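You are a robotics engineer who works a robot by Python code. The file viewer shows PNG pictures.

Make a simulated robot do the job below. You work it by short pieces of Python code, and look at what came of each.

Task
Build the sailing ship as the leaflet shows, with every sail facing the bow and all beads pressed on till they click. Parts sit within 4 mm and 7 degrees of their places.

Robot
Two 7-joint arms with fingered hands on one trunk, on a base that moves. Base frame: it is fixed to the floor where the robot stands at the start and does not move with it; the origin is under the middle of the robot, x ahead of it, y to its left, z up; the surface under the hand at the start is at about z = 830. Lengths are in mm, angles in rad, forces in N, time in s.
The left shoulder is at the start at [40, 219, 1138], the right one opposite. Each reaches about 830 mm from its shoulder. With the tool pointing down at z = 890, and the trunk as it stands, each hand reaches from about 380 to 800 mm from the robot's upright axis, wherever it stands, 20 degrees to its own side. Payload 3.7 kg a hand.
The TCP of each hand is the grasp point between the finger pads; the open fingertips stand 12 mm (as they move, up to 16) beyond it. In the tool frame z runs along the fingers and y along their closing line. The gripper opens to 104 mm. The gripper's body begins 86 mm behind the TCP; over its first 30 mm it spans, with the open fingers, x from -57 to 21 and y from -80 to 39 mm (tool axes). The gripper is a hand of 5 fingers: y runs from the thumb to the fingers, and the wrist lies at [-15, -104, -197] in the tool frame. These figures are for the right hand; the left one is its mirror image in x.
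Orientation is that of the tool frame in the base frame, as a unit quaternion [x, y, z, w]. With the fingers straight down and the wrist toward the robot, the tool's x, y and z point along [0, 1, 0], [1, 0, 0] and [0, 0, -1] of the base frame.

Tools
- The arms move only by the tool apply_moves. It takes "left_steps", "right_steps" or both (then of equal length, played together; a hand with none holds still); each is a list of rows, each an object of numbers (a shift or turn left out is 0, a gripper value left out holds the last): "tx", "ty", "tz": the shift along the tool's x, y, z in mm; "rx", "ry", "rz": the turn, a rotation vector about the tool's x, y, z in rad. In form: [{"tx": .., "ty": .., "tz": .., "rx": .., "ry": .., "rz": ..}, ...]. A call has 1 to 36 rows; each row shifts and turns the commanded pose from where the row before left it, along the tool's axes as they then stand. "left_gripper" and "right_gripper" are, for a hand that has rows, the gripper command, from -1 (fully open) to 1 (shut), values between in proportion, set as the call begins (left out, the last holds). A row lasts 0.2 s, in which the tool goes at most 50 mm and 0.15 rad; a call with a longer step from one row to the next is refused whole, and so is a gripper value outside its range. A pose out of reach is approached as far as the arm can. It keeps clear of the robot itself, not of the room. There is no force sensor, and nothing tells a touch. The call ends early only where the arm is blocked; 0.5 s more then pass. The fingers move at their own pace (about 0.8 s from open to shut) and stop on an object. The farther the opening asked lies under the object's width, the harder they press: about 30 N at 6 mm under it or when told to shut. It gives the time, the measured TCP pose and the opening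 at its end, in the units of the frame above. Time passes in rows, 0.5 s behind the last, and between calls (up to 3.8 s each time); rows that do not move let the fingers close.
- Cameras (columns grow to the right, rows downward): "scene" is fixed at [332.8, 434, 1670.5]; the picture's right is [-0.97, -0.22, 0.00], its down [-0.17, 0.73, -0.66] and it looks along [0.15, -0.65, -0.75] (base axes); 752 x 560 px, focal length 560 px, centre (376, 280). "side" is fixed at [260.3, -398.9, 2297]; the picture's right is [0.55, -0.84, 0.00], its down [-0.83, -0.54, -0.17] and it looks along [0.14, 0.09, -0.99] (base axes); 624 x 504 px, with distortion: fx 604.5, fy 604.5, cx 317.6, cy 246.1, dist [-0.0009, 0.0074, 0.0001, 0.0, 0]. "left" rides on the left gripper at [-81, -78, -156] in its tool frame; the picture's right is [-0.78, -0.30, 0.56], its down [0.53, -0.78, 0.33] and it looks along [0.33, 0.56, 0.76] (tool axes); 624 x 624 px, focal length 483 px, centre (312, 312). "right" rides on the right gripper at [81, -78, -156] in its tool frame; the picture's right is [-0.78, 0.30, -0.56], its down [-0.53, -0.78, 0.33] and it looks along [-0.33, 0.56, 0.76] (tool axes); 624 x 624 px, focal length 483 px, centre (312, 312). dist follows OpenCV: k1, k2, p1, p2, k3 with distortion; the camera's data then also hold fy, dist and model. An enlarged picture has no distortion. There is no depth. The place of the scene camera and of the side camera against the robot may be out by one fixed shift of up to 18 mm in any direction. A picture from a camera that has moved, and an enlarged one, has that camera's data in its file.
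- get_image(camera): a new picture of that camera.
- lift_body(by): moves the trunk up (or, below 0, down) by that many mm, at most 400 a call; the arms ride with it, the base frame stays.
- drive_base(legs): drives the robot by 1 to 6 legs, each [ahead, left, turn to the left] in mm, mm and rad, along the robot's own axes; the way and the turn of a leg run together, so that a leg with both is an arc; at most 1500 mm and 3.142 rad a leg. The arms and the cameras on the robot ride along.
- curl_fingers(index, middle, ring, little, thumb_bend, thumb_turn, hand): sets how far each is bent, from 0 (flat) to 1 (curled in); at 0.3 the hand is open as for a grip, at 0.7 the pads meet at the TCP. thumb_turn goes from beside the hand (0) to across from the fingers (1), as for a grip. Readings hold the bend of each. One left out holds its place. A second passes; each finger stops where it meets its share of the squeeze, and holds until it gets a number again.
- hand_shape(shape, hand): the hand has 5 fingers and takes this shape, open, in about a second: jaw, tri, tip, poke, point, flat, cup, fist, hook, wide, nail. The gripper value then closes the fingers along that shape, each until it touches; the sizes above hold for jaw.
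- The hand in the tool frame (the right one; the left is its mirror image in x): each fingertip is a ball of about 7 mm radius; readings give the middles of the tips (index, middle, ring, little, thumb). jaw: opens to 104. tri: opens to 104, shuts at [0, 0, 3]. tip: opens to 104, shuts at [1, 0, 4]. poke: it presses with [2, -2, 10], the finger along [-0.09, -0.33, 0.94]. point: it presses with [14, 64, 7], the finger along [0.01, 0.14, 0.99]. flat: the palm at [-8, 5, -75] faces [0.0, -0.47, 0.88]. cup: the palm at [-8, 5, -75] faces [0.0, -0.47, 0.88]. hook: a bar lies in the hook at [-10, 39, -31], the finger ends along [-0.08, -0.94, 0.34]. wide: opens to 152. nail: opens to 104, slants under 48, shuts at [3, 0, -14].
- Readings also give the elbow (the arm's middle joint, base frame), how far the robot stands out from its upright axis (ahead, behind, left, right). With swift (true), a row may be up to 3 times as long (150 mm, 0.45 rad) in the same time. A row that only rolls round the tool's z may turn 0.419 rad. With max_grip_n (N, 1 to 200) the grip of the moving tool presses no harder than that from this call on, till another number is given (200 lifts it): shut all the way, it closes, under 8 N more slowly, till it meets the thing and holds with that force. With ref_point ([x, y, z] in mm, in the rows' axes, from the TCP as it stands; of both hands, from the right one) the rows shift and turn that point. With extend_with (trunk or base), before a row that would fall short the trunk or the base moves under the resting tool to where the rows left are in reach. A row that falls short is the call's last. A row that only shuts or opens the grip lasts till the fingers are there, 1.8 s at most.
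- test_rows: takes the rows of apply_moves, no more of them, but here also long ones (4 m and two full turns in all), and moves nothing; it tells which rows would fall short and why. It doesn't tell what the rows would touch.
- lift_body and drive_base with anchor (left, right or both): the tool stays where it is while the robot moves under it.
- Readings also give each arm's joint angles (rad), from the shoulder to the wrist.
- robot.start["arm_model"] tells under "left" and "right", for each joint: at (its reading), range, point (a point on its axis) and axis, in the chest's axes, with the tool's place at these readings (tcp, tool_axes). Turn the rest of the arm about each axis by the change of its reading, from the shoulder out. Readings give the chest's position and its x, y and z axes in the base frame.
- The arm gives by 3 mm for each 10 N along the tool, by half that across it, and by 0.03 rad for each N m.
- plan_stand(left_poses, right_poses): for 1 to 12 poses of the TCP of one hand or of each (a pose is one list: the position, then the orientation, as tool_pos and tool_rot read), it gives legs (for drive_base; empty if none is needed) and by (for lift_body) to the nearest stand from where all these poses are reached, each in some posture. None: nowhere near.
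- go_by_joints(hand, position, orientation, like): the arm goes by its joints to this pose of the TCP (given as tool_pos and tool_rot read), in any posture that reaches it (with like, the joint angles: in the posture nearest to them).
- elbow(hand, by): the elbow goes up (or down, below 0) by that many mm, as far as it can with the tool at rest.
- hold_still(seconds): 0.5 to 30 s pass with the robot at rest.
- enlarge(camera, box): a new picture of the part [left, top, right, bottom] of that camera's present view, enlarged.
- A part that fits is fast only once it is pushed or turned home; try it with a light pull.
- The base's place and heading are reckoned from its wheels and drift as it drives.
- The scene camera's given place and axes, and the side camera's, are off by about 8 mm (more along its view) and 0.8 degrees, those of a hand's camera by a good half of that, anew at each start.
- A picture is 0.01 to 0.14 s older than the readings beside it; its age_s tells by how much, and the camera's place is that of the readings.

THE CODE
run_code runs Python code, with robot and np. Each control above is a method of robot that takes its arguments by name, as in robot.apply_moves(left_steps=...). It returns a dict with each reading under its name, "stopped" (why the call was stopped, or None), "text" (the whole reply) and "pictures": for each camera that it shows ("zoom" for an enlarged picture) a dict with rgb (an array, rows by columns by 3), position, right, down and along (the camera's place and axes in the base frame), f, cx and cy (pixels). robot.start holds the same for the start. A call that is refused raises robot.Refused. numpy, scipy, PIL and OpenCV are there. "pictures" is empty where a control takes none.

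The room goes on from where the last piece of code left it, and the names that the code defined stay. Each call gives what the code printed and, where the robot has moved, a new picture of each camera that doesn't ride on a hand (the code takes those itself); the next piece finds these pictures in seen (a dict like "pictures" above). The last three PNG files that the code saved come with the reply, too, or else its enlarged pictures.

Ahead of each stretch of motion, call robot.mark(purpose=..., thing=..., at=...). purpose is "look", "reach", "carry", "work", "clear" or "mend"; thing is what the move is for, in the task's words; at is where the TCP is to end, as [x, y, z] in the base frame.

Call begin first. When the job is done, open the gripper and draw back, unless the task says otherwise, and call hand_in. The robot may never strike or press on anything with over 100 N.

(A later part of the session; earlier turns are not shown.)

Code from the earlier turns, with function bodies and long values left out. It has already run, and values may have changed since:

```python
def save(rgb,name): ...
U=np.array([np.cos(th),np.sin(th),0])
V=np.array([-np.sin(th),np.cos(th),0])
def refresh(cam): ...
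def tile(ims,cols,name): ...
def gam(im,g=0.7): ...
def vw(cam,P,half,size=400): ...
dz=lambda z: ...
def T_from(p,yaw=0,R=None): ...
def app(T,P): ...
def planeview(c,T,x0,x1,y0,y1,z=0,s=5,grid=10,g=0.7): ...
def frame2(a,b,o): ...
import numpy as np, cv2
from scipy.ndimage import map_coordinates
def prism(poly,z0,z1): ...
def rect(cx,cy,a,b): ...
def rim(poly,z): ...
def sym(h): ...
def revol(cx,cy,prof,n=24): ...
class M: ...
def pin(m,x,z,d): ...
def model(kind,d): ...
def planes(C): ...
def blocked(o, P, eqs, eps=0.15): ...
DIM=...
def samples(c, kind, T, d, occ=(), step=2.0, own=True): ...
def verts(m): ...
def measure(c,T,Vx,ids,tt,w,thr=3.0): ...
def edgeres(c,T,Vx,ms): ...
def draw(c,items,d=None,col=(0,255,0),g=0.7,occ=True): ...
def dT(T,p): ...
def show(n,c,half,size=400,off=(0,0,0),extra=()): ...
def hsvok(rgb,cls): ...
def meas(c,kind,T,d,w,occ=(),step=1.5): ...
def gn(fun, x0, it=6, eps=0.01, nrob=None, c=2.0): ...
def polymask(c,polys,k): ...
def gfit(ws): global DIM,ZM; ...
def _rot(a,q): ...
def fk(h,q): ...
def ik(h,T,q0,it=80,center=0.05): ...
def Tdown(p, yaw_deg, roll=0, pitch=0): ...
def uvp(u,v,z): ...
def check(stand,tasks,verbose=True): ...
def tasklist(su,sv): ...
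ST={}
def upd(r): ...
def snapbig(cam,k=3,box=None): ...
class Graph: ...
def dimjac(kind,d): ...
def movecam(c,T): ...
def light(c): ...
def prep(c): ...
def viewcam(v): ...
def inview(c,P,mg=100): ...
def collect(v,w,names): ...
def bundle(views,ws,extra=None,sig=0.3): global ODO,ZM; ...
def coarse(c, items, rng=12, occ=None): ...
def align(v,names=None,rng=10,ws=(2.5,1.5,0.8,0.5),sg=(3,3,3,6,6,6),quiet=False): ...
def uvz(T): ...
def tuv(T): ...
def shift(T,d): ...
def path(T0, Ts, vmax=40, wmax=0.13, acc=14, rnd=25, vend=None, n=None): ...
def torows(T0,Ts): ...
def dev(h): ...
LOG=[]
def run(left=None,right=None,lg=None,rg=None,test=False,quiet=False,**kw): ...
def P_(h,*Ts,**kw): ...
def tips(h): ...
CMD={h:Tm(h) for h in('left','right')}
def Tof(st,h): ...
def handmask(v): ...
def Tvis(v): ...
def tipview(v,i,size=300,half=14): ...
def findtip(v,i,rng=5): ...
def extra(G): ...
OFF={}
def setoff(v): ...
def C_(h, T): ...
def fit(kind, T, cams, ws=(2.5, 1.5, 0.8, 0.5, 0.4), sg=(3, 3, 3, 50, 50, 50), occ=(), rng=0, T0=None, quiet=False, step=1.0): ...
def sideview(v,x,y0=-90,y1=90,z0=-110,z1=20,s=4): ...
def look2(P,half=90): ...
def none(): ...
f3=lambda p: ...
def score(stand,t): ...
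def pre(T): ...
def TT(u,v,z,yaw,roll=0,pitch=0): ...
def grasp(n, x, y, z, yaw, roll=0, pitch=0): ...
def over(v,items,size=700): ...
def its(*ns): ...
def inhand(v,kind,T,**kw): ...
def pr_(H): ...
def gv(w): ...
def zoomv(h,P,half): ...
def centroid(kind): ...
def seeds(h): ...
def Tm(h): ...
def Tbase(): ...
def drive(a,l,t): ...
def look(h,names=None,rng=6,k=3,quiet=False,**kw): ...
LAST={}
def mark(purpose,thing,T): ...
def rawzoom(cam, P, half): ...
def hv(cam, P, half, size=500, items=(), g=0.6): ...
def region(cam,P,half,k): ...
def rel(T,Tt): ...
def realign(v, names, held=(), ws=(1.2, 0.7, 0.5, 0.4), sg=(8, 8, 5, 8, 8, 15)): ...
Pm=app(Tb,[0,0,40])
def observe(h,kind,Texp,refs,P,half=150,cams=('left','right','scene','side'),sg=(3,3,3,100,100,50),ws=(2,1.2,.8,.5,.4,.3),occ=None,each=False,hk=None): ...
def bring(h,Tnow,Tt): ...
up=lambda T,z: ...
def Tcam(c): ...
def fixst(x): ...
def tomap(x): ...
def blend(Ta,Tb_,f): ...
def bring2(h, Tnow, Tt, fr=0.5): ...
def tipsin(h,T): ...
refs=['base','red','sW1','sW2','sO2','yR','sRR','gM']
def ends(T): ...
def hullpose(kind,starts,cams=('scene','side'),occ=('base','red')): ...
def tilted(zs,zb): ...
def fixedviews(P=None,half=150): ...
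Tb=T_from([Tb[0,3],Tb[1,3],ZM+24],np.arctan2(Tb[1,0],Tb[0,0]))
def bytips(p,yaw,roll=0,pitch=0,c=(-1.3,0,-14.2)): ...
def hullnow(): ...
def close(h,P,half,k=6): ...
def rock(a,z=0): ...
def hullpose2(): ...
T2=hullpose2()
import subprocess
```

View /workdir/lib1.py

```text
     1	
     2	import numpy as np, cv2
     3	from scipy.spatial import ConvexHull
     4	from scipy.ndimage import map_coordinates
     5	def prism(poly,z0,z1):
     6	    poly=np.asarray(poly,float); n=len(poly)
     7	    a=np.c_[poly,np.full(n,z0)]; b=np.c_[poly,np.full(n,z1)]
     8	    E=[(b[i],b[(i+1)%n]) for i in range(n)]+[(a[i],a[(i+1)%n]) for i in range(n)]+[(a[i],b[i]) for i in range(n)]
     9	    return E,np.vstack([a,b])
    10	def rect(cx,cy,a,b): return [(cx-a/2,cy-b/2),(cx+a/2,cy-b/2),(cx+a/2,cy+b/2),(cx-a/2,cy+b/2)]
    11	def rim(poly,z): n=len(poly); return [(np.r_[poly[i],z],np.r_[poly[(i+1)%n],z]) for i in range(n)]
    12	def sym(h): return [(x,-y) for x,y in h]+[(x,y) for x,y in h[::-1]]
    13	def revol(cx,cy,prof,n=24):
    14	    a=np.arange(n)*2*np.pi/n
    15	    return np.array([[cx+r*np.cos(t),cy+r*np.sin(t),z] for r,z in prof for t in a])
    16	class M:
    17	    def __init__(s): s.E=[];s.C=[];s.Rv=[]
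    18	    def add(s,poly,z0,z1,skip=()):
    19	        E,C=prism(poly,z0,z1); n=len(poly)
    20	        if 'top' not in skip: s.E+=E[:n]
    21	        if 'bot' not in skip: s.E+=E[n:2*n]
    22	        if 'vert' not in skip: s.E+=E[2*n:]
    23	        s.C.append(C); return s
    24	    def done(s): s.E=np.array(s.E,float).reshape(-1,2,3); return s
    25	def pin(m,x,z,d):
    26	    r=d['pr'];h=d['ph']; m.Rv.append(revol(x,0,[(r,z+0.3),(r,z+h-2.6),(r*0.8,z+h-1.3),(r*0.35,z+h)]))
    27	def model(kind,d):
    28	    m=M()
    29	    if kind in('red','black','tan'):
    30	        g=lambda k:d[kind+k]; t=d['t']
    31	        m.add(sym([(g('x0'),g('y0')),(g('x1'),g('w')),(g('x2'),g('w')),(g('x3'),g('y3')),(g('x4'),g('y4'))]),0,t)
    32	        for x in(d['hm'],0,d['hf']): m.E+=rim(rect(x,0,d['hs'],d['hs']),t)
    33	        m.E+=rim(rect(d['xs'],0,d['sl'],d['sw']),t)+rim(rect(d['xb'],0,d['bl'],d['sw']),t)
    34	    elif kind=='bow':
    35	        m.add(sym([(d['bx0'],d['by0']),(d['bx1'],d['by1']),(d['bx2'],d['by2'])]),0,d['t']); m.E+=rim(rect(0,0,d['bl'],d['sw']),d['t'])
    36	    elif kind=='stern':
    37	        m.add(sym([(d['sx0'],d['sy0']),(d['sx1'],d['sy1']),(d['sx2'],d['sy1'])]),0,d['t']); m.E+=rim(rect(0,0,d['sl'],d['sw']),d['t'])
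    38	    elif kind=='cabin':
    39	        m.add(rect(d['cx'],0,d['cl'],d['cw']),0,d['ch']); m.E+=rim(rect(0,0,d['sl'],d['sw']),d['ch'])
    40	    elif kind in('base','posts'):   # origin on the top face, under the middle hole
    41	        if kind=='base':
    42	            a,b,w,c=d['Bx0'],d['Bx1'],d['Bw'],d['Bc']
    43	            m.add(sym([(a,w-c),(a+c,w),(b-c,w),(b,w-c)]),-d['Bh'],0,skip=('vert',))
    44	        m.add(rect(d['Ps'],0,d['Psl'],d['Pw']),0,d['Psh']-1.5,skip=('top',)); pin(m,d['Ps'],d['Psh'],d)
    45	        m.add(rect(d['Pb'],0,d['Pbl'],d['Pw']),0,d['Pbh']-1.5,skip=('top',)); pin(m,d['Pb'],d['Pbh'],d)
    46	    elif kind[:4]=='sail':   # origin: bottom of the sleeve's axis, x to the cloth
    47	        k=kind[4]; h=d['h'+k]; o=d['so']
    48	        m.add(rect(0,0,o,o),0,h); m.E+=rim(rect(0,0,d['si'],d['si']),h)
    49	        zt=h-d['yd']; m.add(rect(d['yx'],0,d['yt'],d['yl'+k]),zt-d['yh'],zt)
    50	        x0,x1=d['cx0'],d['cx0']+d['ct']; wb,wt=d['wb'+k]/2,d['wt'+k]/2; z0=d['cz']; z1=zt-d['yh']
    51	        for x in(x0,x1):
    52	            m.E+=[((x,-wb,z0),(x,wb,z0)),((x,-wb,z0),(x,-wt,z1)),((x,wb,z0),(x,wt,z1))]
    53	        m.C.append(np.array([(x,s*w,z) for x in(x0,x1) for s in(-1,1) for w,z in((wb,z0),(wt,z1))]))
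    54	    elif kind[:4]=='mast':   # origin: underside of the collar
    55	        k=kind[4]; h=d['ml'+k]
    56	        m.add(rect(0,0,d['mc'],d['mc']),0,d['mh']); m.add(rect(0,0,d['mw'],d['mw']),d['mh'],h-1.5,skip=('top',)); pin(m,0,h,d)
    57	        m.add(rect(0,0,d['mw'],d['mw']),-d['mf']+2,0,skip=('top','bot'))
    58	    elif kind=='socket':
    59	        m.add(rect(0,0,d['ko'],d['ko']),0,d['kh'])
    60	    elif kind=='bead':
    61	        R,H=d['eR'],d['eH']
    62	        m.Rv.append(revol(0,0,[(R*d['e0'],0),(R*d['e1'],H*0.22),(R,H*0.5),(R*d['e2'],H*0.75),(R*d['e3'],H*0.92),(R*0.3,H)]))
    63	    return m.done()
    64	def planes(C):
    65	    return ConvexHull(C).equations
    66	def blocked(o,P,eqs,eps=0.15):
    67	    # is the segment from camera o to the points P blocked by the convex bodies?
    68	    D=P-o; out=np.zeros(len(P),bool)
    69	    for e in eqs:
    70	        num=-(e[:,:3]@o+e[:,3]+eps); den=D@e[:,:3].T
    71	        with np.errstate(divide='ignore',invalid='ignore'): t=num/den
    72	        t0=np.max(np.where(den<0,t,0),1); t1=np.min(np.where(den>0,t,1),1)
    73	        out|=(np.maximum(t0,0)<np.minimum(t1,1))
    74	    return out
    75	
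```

View /workdir/lib2.py

```text
     1	
     2	def hsvok(rgb,cls):
     3	    h=cv2.cvtColor((np.asarray(rgb,np.float32)/255.)[None],cv2.COLOR_RGB2HSV)[0]; H,S,Vv=h.T
     4	    t=dict(red=((H<14)|(H>345))&(S>.4),wood=(H>22)&(H<58)&(S>.12)&(S<.55)&(Vv>.22),brown=(H>5)&(H<35)&(S>.3),yellow=(H>33)&(H<60)&(S>.55),
     5	      blue=(H>195)&(H<240)&(S>.35),green=(H>105)&(H<160)&(S>.3),orange=(H>10)&(H<38)&(S>.55),black=(S<.3)&(Vv<.32),any=H>-1,white=(S<.12)&(Vv>.4))
     6	    o=np.zeros(len(H),bool)
     7	    for k in cls: o|=t[k]
     8	    return o
     9	CLS=dict(red=['red'],black=['black'],tan=['wood'],bow=['brown'],stern=['brown'],cabin=['yellow'],base=['blue','wood','brown'],posts=['wood'],sailR=['wood','red'],sailW=['wood','white'],sailO=['wood','orange'],
    10	  mastM=['wood','brown'],mastZ=['wood','brown'],mastF=['wood','brown'],socket=['any'],bead=['yellow','green'])
    11	def meas(c,kind,T,d,w,occ=(),step=1.5):
    12	    ids,tt,Vx=samples(c,kind,T,d,occ,step)
    13	    ids,tt,uv,wt=measure(c,T,Vx,ids,tt,w)
    14	    if not len(ids): return ids,tt,uv,wt
    15	    W=app(T,Vx); p=proj(c,W); tg=p[ids[:,1]]-p[ids[:,0]]; tg/=np.linalg.norm(tg,axis=1)[:,None]+1e-9; nr=np.c_[-tg[:,1],tg[:,0]]
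    16	    ppm=c['f']/((T[:3,3]-c['position'])@c['along']); k=max(0.7*ppm,2.5); H,Wd=c['rgb'].shape[:2]; ok=np.zeros(len(ids),bool)
    17	    for s in(-1,1):
    18	        q=(uv+s*k*nr).astype(int); ok|=hsvok(c['rgb'][np.clip(q[:,1],0,H-1),np.clip(q[:,0],0,Wd-1)],CLS[kind])
    19	    return ids[ok],tt[ok],uv[ok],wt[ok]
    20	def gn(fun,x0,it=6,eps=1e-2,nrob=None,c=2.0):
    21	    # Gauss-Newton, Cauchy weights on the first nrob residuals
    22	    x=np.array(x0,float)
    23	    for k in range(it):
    24	        r=fun(x)
    25	        if k in(0,it//2):
    26	            J=np.empty((len(r),len(x)))
    27	            for i in range(len(x)):
    28	                y=x.copy();y[i]+=eps;J[:,i]=(fun(y)-r)/eps
    29	        w=np.ones(len(r)); w[:nrob]=1/(1+(r[:nrob]/c)**2)
    30	        Hh=J.T@(J*w[:,None]); x-=np.linalg.solve(Hh+1e-9*np.eye(len(x)),J.T@(w*r))
    31	    return x,np.linalg.inv(Hh+1e-9*np.eye(len(x))),fun(x)
    32	
```

```python
import inspect,dis
print(subprocess.run('date; wc /workdir/lib*.py; ls /workdir /workdir/runs/start0 | head -80',shell=True,capture_output=True,text=True).stdout)
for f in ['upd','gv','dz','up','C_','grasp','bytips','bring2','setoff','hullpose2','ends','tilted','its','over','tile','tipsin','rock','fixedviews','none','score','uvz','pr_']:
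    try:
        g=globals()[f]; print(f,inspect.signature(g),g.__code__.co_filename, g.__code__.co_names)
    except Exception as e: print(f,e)
print(DIM); print(refs,Pm)
```

```text
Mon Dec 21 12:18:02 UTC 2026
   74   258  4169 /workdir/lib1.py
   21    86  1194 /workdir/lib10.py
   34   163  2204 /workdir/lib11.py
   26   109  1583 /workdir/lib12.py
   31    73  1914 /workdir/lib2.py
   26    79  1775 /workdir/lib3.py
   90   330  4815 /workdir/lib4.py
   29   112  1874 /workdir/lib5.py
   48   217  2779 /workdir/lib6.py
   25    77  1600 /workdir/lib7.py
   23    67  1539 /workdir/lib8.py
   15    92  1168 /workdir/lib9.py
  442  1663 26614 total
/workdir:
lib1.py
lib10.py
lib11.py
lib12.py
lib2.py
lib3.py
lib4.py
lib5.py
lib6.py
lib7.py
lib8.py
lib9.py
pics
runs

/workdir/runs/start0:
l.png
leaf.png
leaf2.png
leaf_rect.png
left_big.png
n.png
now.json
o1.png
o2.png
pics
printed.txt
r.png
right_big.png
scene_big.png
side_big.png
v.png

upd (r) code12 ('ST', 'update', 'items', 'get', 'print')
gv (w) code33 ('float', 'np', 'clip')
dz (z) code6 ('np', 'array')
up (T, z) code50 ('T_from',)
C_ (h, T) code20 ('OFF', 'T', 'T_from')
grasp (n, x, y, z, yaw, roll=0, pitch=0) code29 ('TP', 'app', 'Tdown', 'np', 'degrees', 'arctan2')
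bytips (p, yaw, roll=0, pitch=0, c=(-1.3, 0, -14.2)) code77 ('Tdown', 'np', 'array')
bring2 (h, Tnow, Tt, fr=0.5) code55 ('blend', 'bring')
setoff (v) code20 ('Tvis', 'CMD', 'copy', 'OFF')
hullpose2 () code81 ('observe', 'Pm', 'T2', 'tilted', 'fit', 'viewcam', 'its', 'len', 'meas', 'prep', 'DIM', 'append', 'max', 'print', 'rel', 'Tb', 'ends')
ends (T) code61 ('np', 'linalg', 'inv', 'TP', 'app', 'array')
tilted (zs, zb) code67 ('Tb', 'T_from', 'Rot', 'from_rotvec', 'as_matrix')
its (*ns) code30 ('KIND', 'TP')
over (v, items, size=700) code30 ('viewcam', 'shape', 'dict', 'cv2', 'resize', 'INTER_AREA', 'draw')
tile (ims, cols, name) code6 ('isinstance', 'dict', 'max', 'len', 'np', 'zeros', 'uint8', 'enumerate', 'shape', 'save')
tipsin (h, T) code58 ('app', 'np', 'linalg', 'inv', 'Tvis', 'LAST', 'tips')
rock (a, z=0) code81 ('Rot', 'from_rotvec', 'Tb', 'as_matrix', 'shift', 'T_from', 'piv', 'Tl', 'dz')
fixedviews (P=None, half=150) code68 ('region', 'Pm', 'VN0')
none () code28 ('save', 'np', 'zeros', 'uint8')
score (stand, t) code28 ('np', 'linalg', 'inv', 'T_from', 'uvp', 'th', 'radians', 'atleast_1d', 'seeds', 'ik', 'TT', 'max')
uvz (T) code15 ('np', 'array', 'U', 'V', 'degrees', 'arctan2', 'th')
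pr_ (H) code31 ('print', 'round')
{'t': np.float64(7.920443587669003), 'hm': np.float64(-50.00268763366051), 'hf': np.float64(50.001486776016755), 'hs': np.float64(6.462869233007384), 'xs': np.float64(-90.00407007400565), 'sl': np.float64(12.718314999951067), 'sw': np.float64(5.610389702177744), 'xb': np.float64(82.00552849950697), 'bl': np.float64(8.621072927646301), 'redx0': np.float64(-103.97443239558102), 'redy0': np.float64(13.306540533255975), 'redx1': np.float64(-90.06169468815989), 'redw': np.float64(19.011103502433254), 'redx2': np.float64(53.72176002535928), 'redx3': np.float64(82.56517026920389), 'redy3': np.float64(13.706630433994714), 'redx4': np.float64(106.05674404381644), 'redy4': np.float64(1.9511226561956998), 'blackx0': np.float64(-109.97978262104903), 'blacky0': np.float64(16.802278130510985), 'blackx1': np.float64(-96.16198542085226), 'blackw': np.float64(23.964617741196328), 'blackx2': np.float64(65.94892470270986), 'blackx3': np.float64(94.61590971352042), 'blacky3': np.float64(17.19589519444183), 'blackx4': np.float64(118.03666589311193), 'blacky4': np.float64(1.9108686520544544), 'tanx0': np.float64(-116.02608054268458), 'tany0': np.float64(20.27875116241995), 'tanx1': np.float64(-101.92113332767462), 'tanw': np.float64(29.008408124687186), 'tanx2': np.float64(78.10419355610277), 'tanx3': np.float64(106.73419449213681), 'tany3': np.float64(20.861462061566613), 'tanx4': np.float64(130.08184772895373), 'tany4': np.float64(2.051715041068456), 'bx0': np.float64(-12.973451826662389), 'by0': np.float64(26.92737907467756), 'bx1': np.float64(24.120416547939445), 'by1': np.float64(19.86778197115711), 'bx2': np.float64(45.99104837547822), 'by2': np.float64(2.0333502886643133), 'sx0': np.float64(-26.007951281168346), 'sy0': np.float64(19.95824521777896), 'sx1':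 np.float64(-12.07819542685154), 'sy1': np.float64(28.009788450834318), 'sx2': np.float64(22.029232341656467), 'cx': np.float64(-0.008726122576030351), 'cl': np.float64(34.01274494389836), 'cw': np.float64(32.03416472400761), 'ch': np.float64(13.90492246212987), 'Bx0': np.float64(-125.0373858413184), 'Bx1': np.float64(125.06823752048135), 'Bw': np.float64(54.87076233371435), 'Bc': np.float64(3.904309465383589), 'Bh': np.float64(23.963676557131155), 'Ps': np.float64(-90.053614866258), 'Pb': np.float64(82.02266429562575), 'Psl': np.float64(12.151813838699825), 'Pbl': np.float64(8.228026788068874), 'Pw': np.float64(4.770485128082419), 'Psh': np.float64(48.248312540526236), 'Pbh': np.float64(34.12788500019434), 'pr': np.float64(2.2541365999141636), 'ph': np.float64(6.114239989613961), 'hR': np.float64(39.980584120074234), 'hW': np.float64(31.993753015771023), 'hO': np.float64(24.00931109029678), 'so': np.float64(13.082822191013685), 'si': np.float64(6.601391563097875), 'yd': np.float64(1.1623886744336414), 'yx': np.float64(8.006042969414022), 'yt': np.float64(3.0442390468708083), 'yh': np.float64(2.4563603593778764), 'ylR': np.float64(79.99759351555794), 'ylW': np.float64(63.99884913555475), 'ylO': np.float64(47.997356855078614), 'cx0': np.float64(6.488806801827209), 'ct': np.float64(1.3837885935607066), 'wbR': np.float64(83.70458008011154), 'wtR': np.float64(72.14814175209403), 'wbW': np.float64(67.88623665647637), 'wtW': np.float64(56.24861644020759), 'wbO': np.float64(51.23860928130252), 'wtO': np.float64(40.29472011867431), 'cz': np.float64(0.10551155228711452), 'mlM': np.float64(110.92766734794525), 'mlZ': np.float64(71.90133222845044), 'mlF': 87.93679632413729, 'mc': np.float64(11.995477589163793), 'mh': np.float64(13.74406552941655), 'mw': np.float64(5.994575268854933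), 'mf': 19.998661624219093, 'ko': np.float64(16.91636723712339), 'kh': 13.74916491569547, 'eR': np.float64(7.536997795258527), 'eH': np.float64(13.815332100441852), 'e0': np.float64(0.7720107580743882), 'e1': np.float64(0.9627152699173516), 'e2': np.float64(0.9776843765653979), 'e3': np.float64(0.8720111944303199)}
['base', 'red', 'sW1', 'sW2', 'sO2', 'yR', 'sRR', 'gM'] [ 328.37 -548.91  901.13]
at 132 s; pictures: none, as the robot has not moved
```

```python
Ps=app(Tb,[0,0,15.])
ims=[hv('right',Ps,150,900),hv('scene',Ps,170,900),hv('side',Ps,170,900),hv('left',app(Tb,[-70,0,20.]),100,900)]
tile(ims,2,'v.png'); print(ST['text'] if 'text' in ST else ST.keys())
```

```text
dict_keys(['stopped', 'time', 'left_tool_pos', 'left_tool_rot', 'left_width', 'left_shape', 'left_bend', 'left_fingertips', 'left_joint angles', 'left_elbow', 'right_tool_pos', 'right_tool_rot', 'right_width', 'right_shape', 'right_bend', 'right_fingertips', 'right_joint angles', 'right_elbow', 'trunk travel left (down, up)', 'robot x, y, heading', 'stands out', 'chest position', 'chest axes', "left joints allow a turn about the tool's z of", "right joints allow a turn about the tool's z of"])
at 132 s; pictures: v.png
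```

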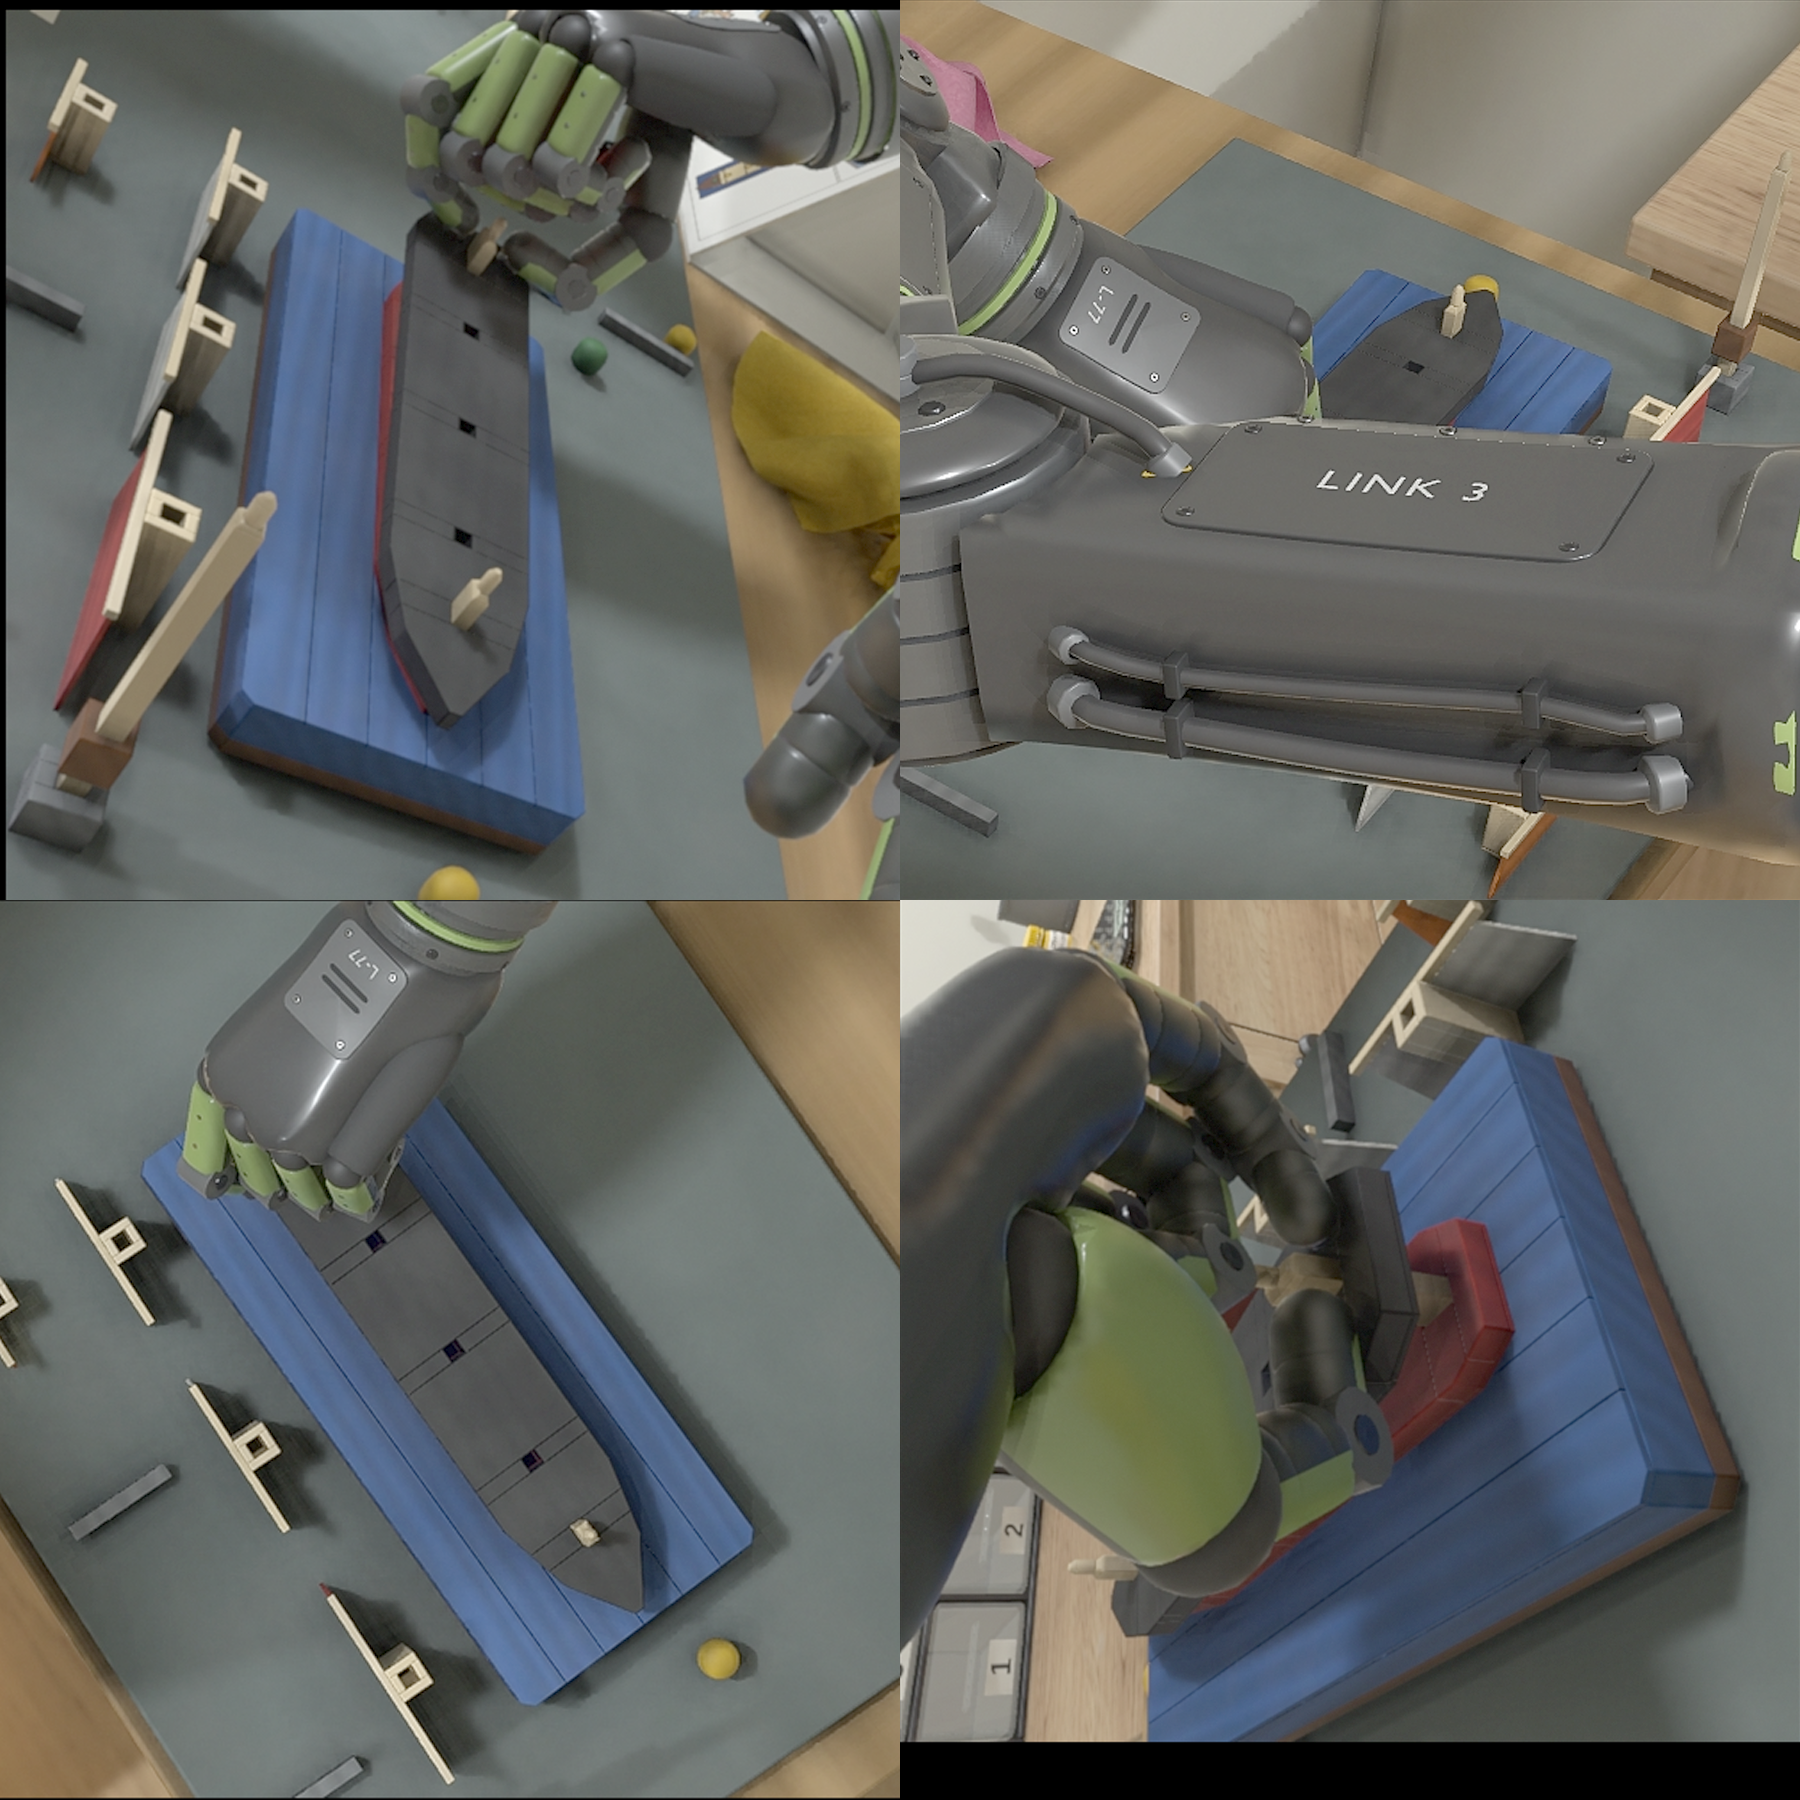

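```python
print('T2 in base',rel(T2,Tb))
for h,t,C,Mh,w in LOG[-32:]:
    d=Mh[:3,3]-C[:3,3]; print(h,t,tuv(C),'dev',np.round([d@U,d@V,d[2]],1),'w',w)
print(ST['left_bend'],ST['left_fingertips'])
Tn=C_('left',np.eye(4))
print(app(np.linalg.inv(T2)@Tvis(LAST['left'])@np.linalg.inv(Tof(LAST['left']['st'],'left'))@Tm('left'),tips('left')))
print(LAST['left']['st']['time'])
```

```text
T2 in base [-0.18  0.07 18.22  0.06 84.23 -2.06]
right 76.0 [ 641.55 -346.25  827.06   -0.91] dev [-1.1  0.2  7. ] w 50.9
right 76.7 [ 641.55 -346.25  827.06   -0.91] dev [-2.5  0.5  4.8] w 44.5
right 77.8 [ 641.55 -346.25  845.06   -0.91] dev [-2.7  1.   2.2] w 43.5
right 80.7 [ 517.76 -371.37  913.17    2.02] dev [-1.5  0.6  1.7] w 43.5
right 81.6 [ 517.34 -370.76  904.99    1.55] dev [-0.7  0.1  1.7] w 43.5
right 83.4 [ 517.34 -371.19  881.01    1.48] dev [-1.1  1.2  2.2] w 43.5
right 84.8 [ 517.34 -371.19  861.71    1.48] dev [-0.5  1.3  4.5] w 43.5
right 86.1 [ 517.34 -371.19  861.71    1.48] dev [-0.6 -0.8  3.5] w 55.7
left 89.5 [594.67  57.15 855.49  -7.3 ] dev [-5.2  1.4  2.8] w 62.2
right 89.5 [ 483.94 -666.1  1007.81   74.75] dev [-0.   0.6  2.8] w 55.5
right 93.3 [ 514.92 -271.44  895.46    1.4 ] dev [-2.1  0.2  0.8] w 18.5
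right 94.8 [ 516.73 -274.88  880.96    1.4 ] dev [1.1 1.6 9. ] w 18.5
right 97.5 [ 520.   -397.84  879.62    1.38] dev [-1.3  0.4  1.9] w 53.1
right 98.9 [ 520.23 -397.83  857.02    1.38] dev [ 0.  -1.2  5.5] w 53.1
right 100.2 [ 520.23 -397.83  857.02    1.38] dev [-2.2 -0.2  5.5] w 45.3
right 102.1 [ 520.23 -397.83  865.02    1.38] dev [-2.   0.6  0.4] w 42.3
right 102.9 [ 520.23 -397.83  870.02    1.38] dev [-1.  -0.4  1.2] w 42.6
left 109.6 [ 522.68 -306.14  902.64 -178.52] dev [-1.5  2.7  1.6] w 62.2
left 111.4 [ 517.8  -306.29  855.66 -178.52] dev [-3.9  1.4 14.2] w 62.5
right 112.1 [ 520.23 -397.83  870.02    1.38] dev [-1.9 -1.4  2.9] w 42.9
right 114.4 [ 521.23 -397.8   853.52    1.38] dev [ 0.6 -0.   7.8] w 53.2
right 115.5 [ 521.23 -397.8   853.52    1.38] dev [ 1.8 -0.5  6.9] w 36.4
right 116.8 [ 521.23 -397.8   862.52    1.38] dev [-0.3 -1.6 -1.2] w 35.5
right 117.7 [ 521.23 -397.8   866.52    1.38] dev [-1.7  0.1  0.2] w 40.3
right 119.4 [ 521.23 -397.8   866.52    1.38] dev [-0.7 -0.7  2. ] w 57.3
left 123.4 [ 517.8  -306.29  907.66 -178.52] dev [-1.8  3.   1.9] w 62.7
right 123.4 [ 483.92 -664.85 1005.09   74.6 ] dev [0.7 0.3 1.6] w 57.3
left 125.5 [ 517.88 -280.43  897.97 -178.45] dev [-2.6  1.9  2.9] w 18.4
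left 127.4 [ 517.1  -283.76  876.47 -178.45] dev [-2.3  0.9 14.7] w 19.3
left 129.5 [ 517.1  -283.76  868.97 -178.45] dev [-3.   2.8 23.5] w 17.3
left 130.8 [ 517.93 -283.73  877.38 -178.45] dev [-3.9 -1.2 17.7] w 20.4
left 131.9 [ 516.39 -283.79  878.71 -178.45] dev [-0.4 -0.9 12.1] w 15.9
[0.74, 0.98, 1.0, 1.0, 0.5, 1.0] [[-3.5, 13.9, -15.0], [8.1, -3.1, -53.7], [25.5, -6.2, -61.9], [36.0, -7.9, -66.8], [0.4, -11.5, -18.6]]
[[ -99.27  -14.09    8.92]
 [-108.25    9.24   44.92]
 [ -97.19   14.8    59.96]
 [ -90.49   17.98   69.03]
 [ -97.46   11.78    9.73]]
127.4
at 132 s; pictures: none, as the robot has not moved
```

```python
def avgzoom(cam,P,half,n=4):
    refresh(cam); zs=[rawzoom(cam,P,half) for i in range(n)]
    z=dict(zs[0]); z['avg']=np.mean([x['rgb'].astype(np.float32) for x in zs],0); return z
Pq=app(T2,[-55,-15,4.])
A0=avgzoom('right',Pq,45)
robot.mark(purpose='mend',thing='black hull',at=[float(x) for x in CMD['left'][:3,3]])
r=upd(robot.hold_still(seconds=6))
A1=avgzoom('right',Pq,45)
print(ST['time'],dev('left'),tips('left')[[0,4]])
d=np.clip(128+4*(A1['avg']-A0['avg']),0,255).astype(np.uint8)
tile([gam(A0['avg'].astype(np.uint8),.6),d],2,'v.png')
```

```text
137.9 [ -1.35   0.35  11.89 -10.93  -2.53   7.95] [[ -3.1  15.  -15.3]
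 [  1.1 -13.  -19.3]]
at 138 s; pictures: scene, side, v.png
```

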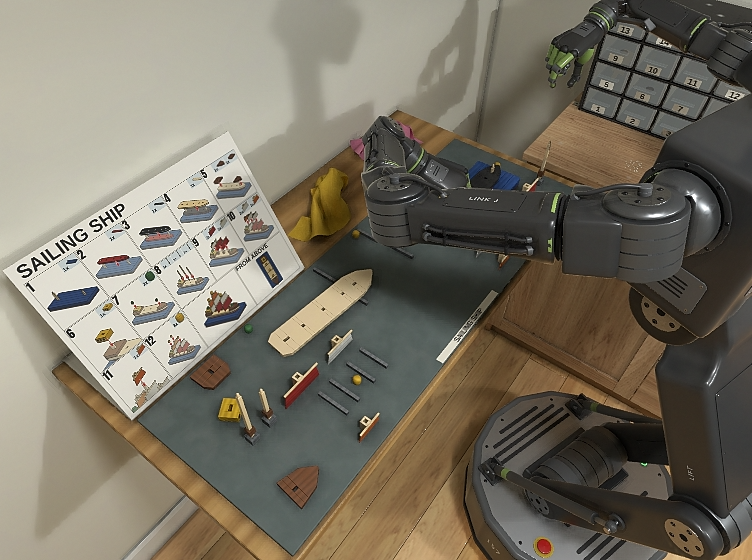

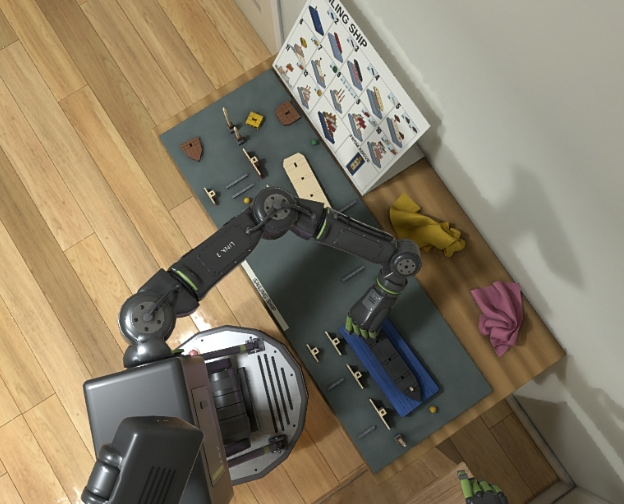

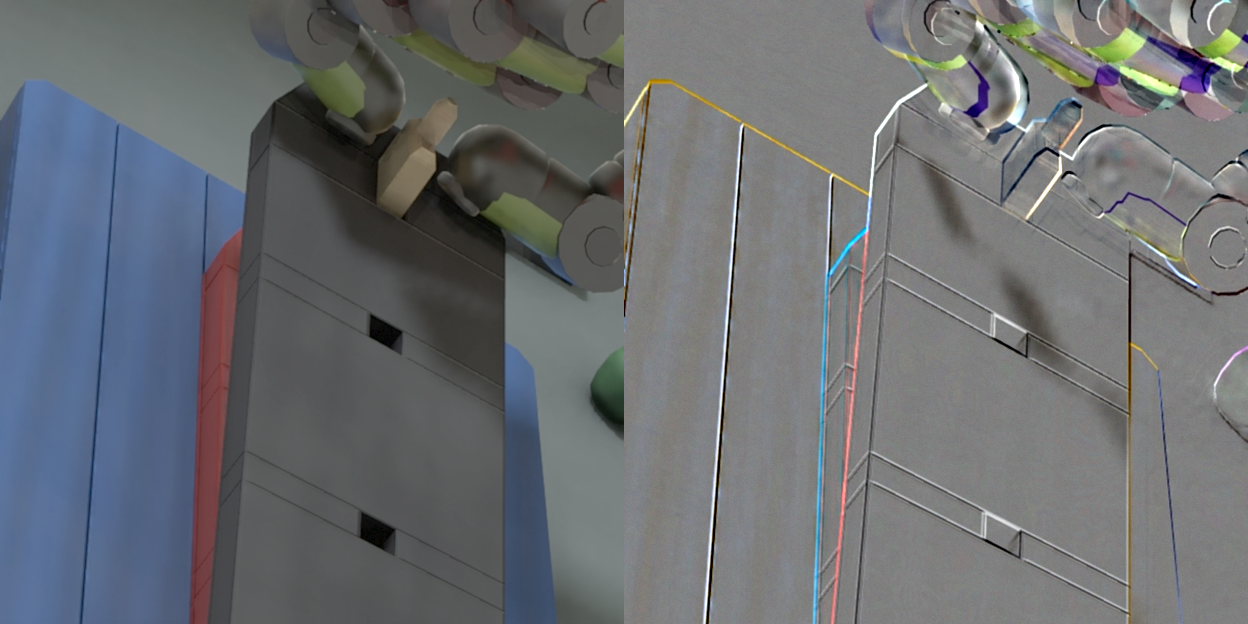

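```python
def subshift(a,b,box):
    x0,y0,x1,y1=box; f=lambda im:cv2.GaussianBlur(im.astype(np.float32),(0,0),1.5)
    a=f(a);b=f(b); yy,xx=np.mgrid[y0:y1,x0:x1]; s=np.zeros(2)
    for it in range(12):
        B=np.stack([map_coordinates(b[...,k],[yy+s[1],xx+s[0]],order=1) for k in range(3)],-1); A=a[y0:y1,x0:x1]
        gy,gx=np.gradient(A,axis=(0,1)); J=np.c_[gx.ravel(),gy.ravel()]; s-=np.linalg.lstsq(J,(B-A).ravel(),rcond=None)[0]
    return s
for n,b in dict(base1=(20,70,140,180),base2=(170,150,232,222),red=(195,232,235,300),basep=(512,335,560,400),post=(375,150,432,220),hole1=(355,300,420,365),hole2=(345,500,410,560),corner=(245,95,290,170)).items(): print(n,subshift(A0['avg'],A1['avg'],b))
ims=[hv('right',app(T2,[-90,0,10.]),16,800,g=.45),hv('right',app(T2,[82,0,10.]),14,800,g=.45),hv('left',app(T2,[-92,0,0.]),22,800,g=.45),hv('side',app(T2,[82,0,8.]),16,800,g=.45)]
tile(ims,2,'v.png')
```

```text
base1 [1.37 2.86]
base2 [1.2  2.77]
red [1.43 2.63]
basep [0.82 2.25]
post [1.46 2.92]
hole1 [1.35 3.14]
hole2 [1.51 3.12]
corner [1.31 3.2 ]
at 138 s; pictures: v.png
```

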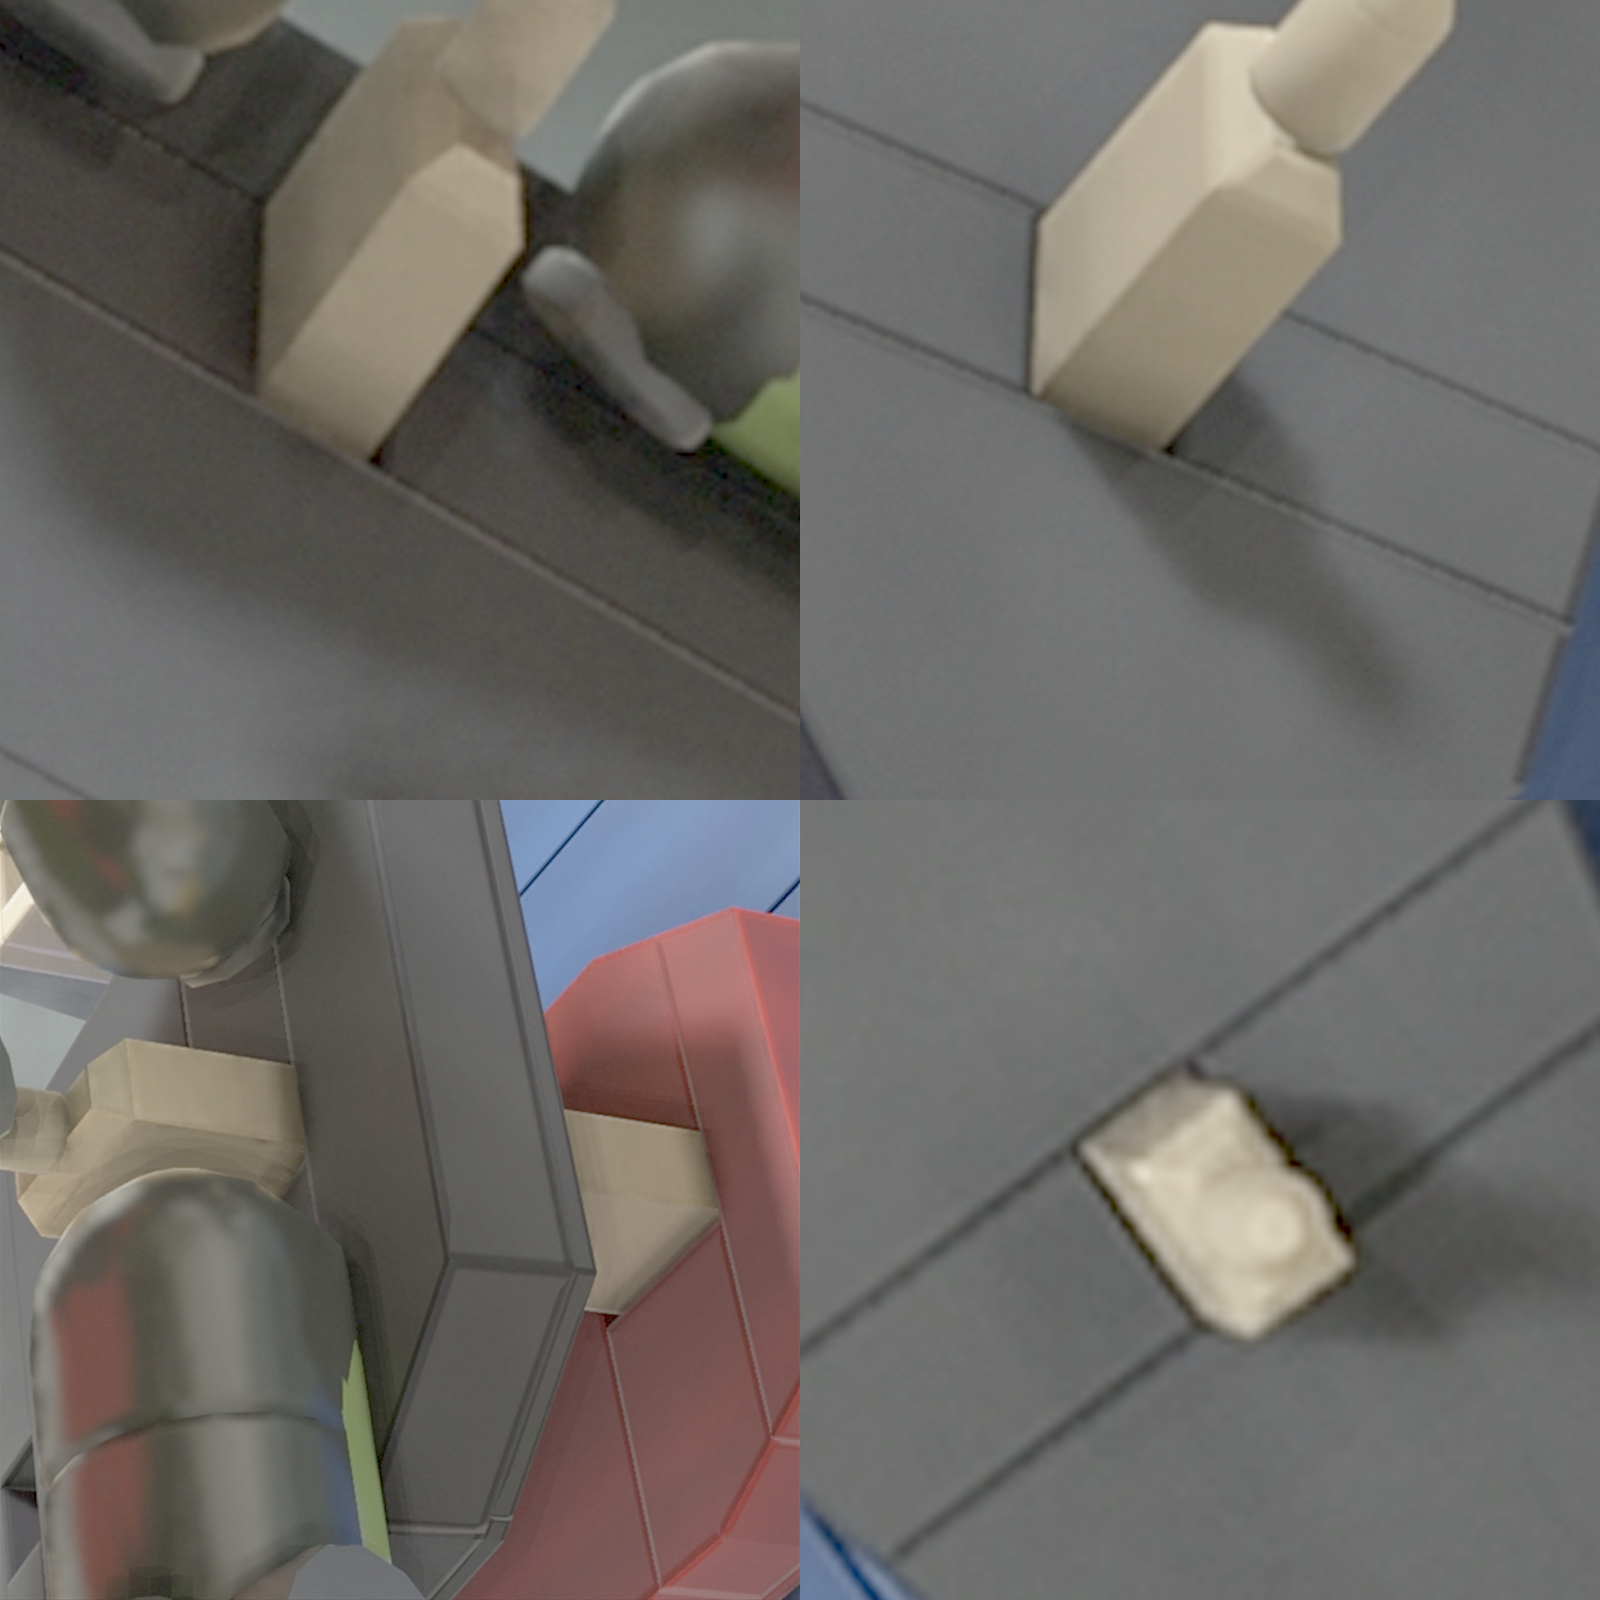

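```python
refresh('left')
zs=[rawzoom('left',app(Tb,[-94,0,27.]),20) for i in range(4)]
im=np.mean([z['rgb'].astype(np.float32) for z in zs],0).astype(np.uint8)
m=region('left',app(Tb,[-94,0,27.]),30,5); print(m['rgb'].shape)
g=gam(m['rgb'],.45); g=cv2.resize(g,None,fx=1700/g.shape[1],fy=1700/g.shape[1],interpolation=cv2.INTER_CUBIC)
save(g,'v.png')
print(subprocess.run('ls /workdir/runs/start0/pics | wc -l; ls /workdir/pics | wc -l',shell=True,capture_output=True,text=True).stdout)
```

```text
(745, 740, 3)
2760
0
at 138 s; pictures: v.png
```

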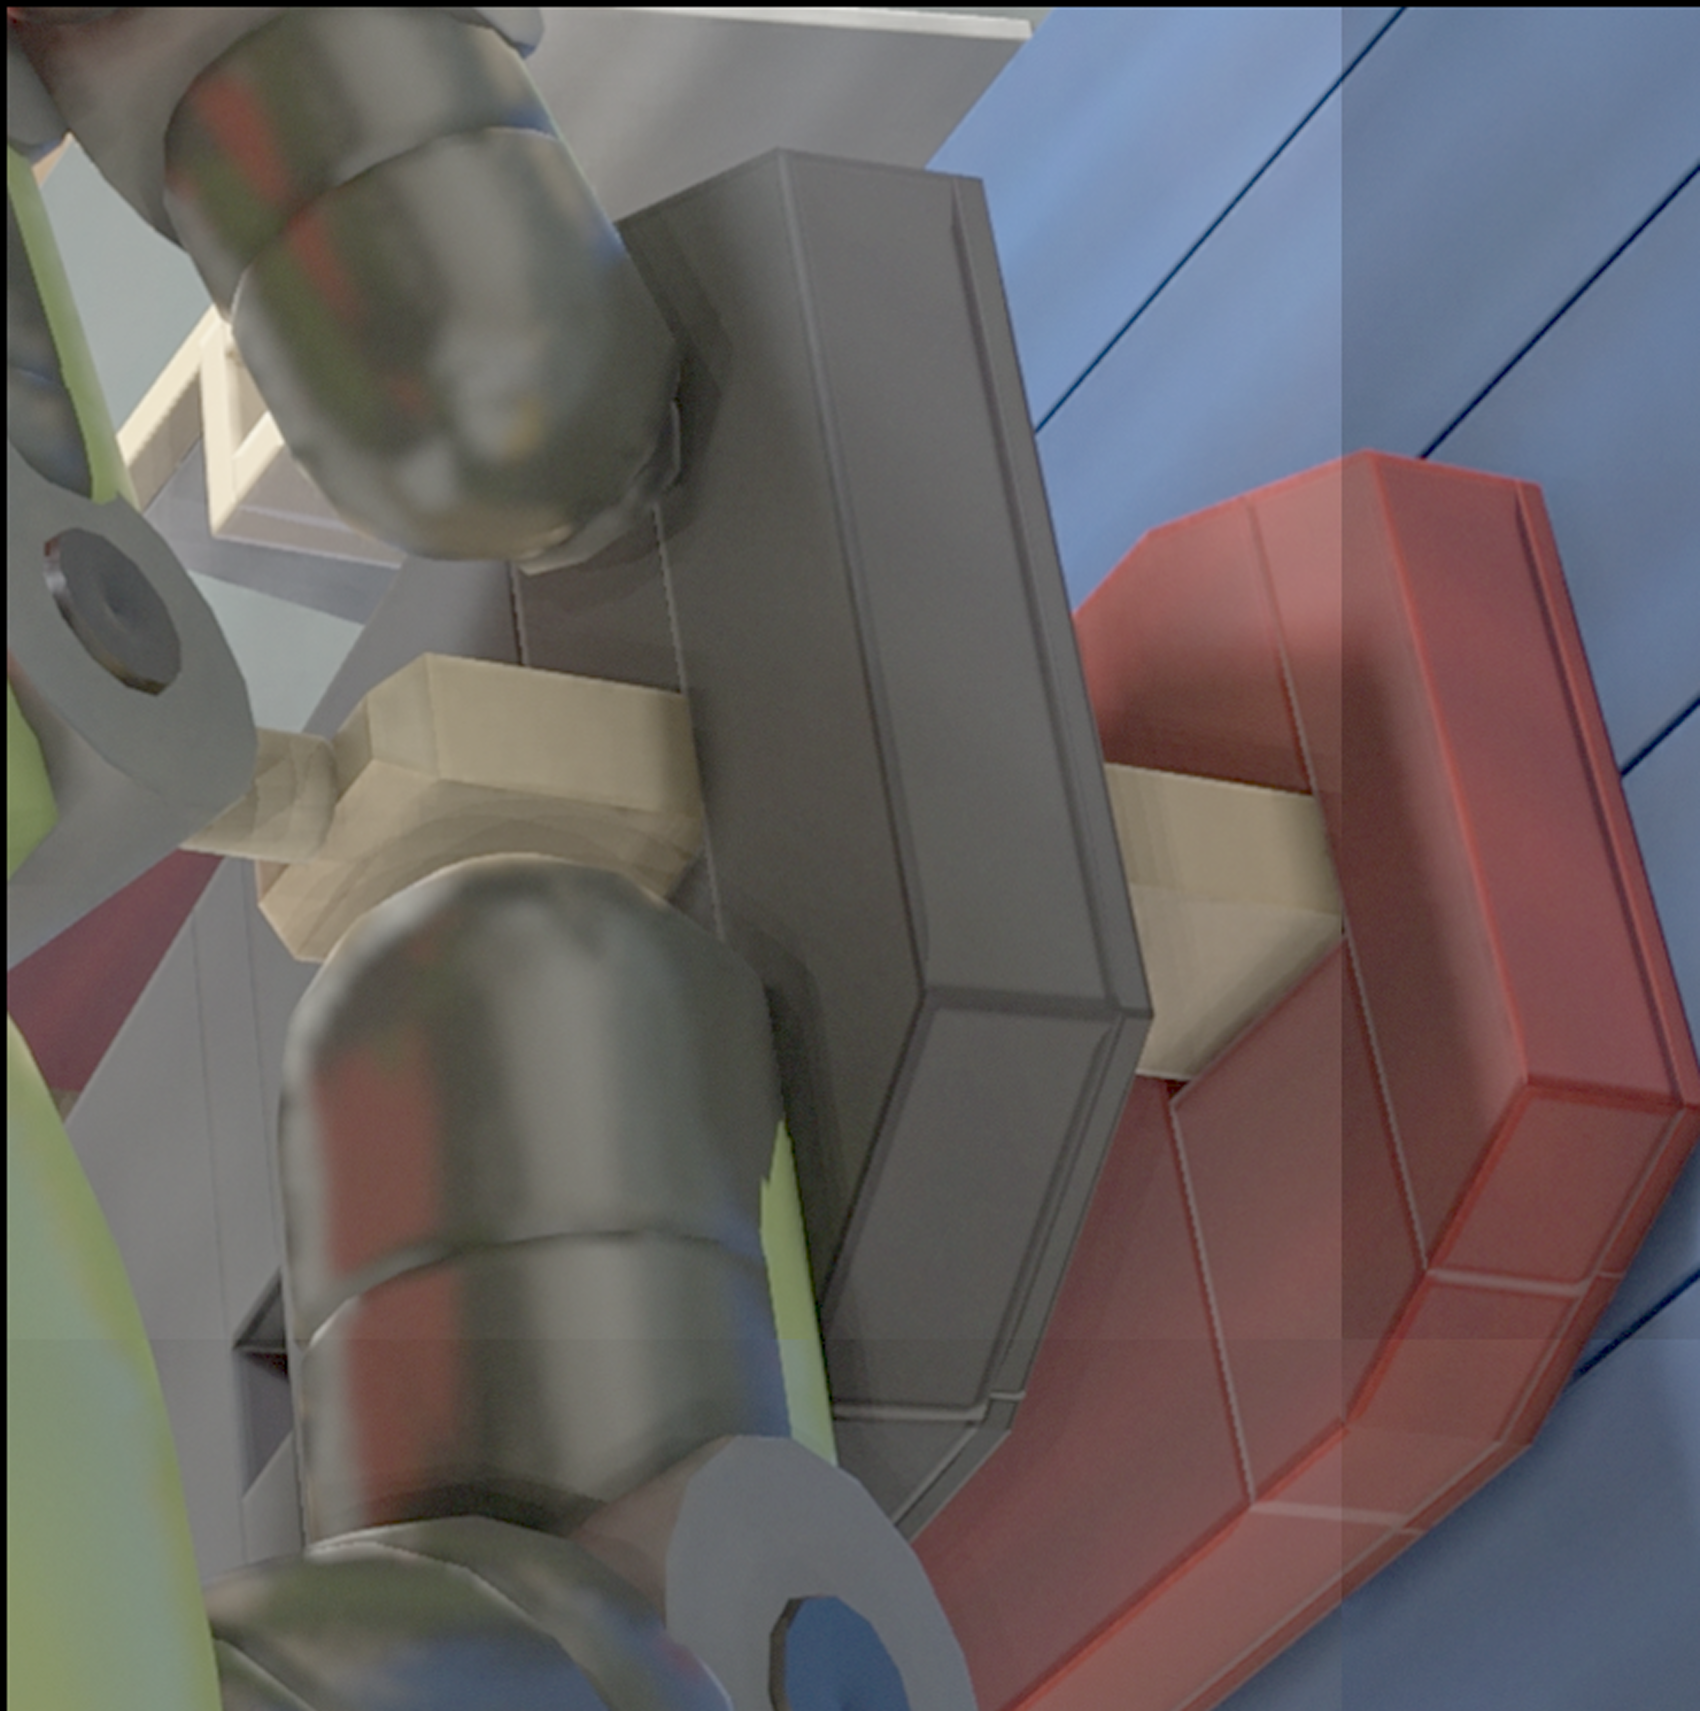

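```python
pe=app(T2,[-82,19.5,8+7.5])
Te=bytips(pe,-88-23.5,0,4.8)
print(tuv(Te), app(np.linalg.inv(T2)@Te,[[-1.3,7,-14.2],[-1.3,-7,-14.2]]))
print('OFF',tuv(OFF['left'][0]),tuv(OFF['left'][1]))
Ta=shift(CMD['left'],dz(42)); Tb_=shift(Te,dz(26)); Tc=shift(Te,dz(12))
seq=P_('left',Ta,Tb_,Tc,vmax=35,wmax=0.145,acc=12,rnd=10)
print(len(seq)); run(left=seq,test=True); none()
```

```text
[ 539.87 -290.78  887.71  -88.  ] [[-75.    19.51  15.5 ]
 [-89.    19.49  15.5 ]]
OFF [ 516.04 -281.5   883.83 -178.05] [ 517.1  -283.76  876.47 -178.45]
16
every row is in reach
left fingertips at the last pose, as now bent (base frame): [[369.0, -493.0, 916.0], [385.0, -482.0, 951.0], [401.0, -486.0, 958.0], [412.0, -490.0, 965.0], [383.0, -469.0, 922.0]]
at 138 s; pictures: scene, side, n.png
```

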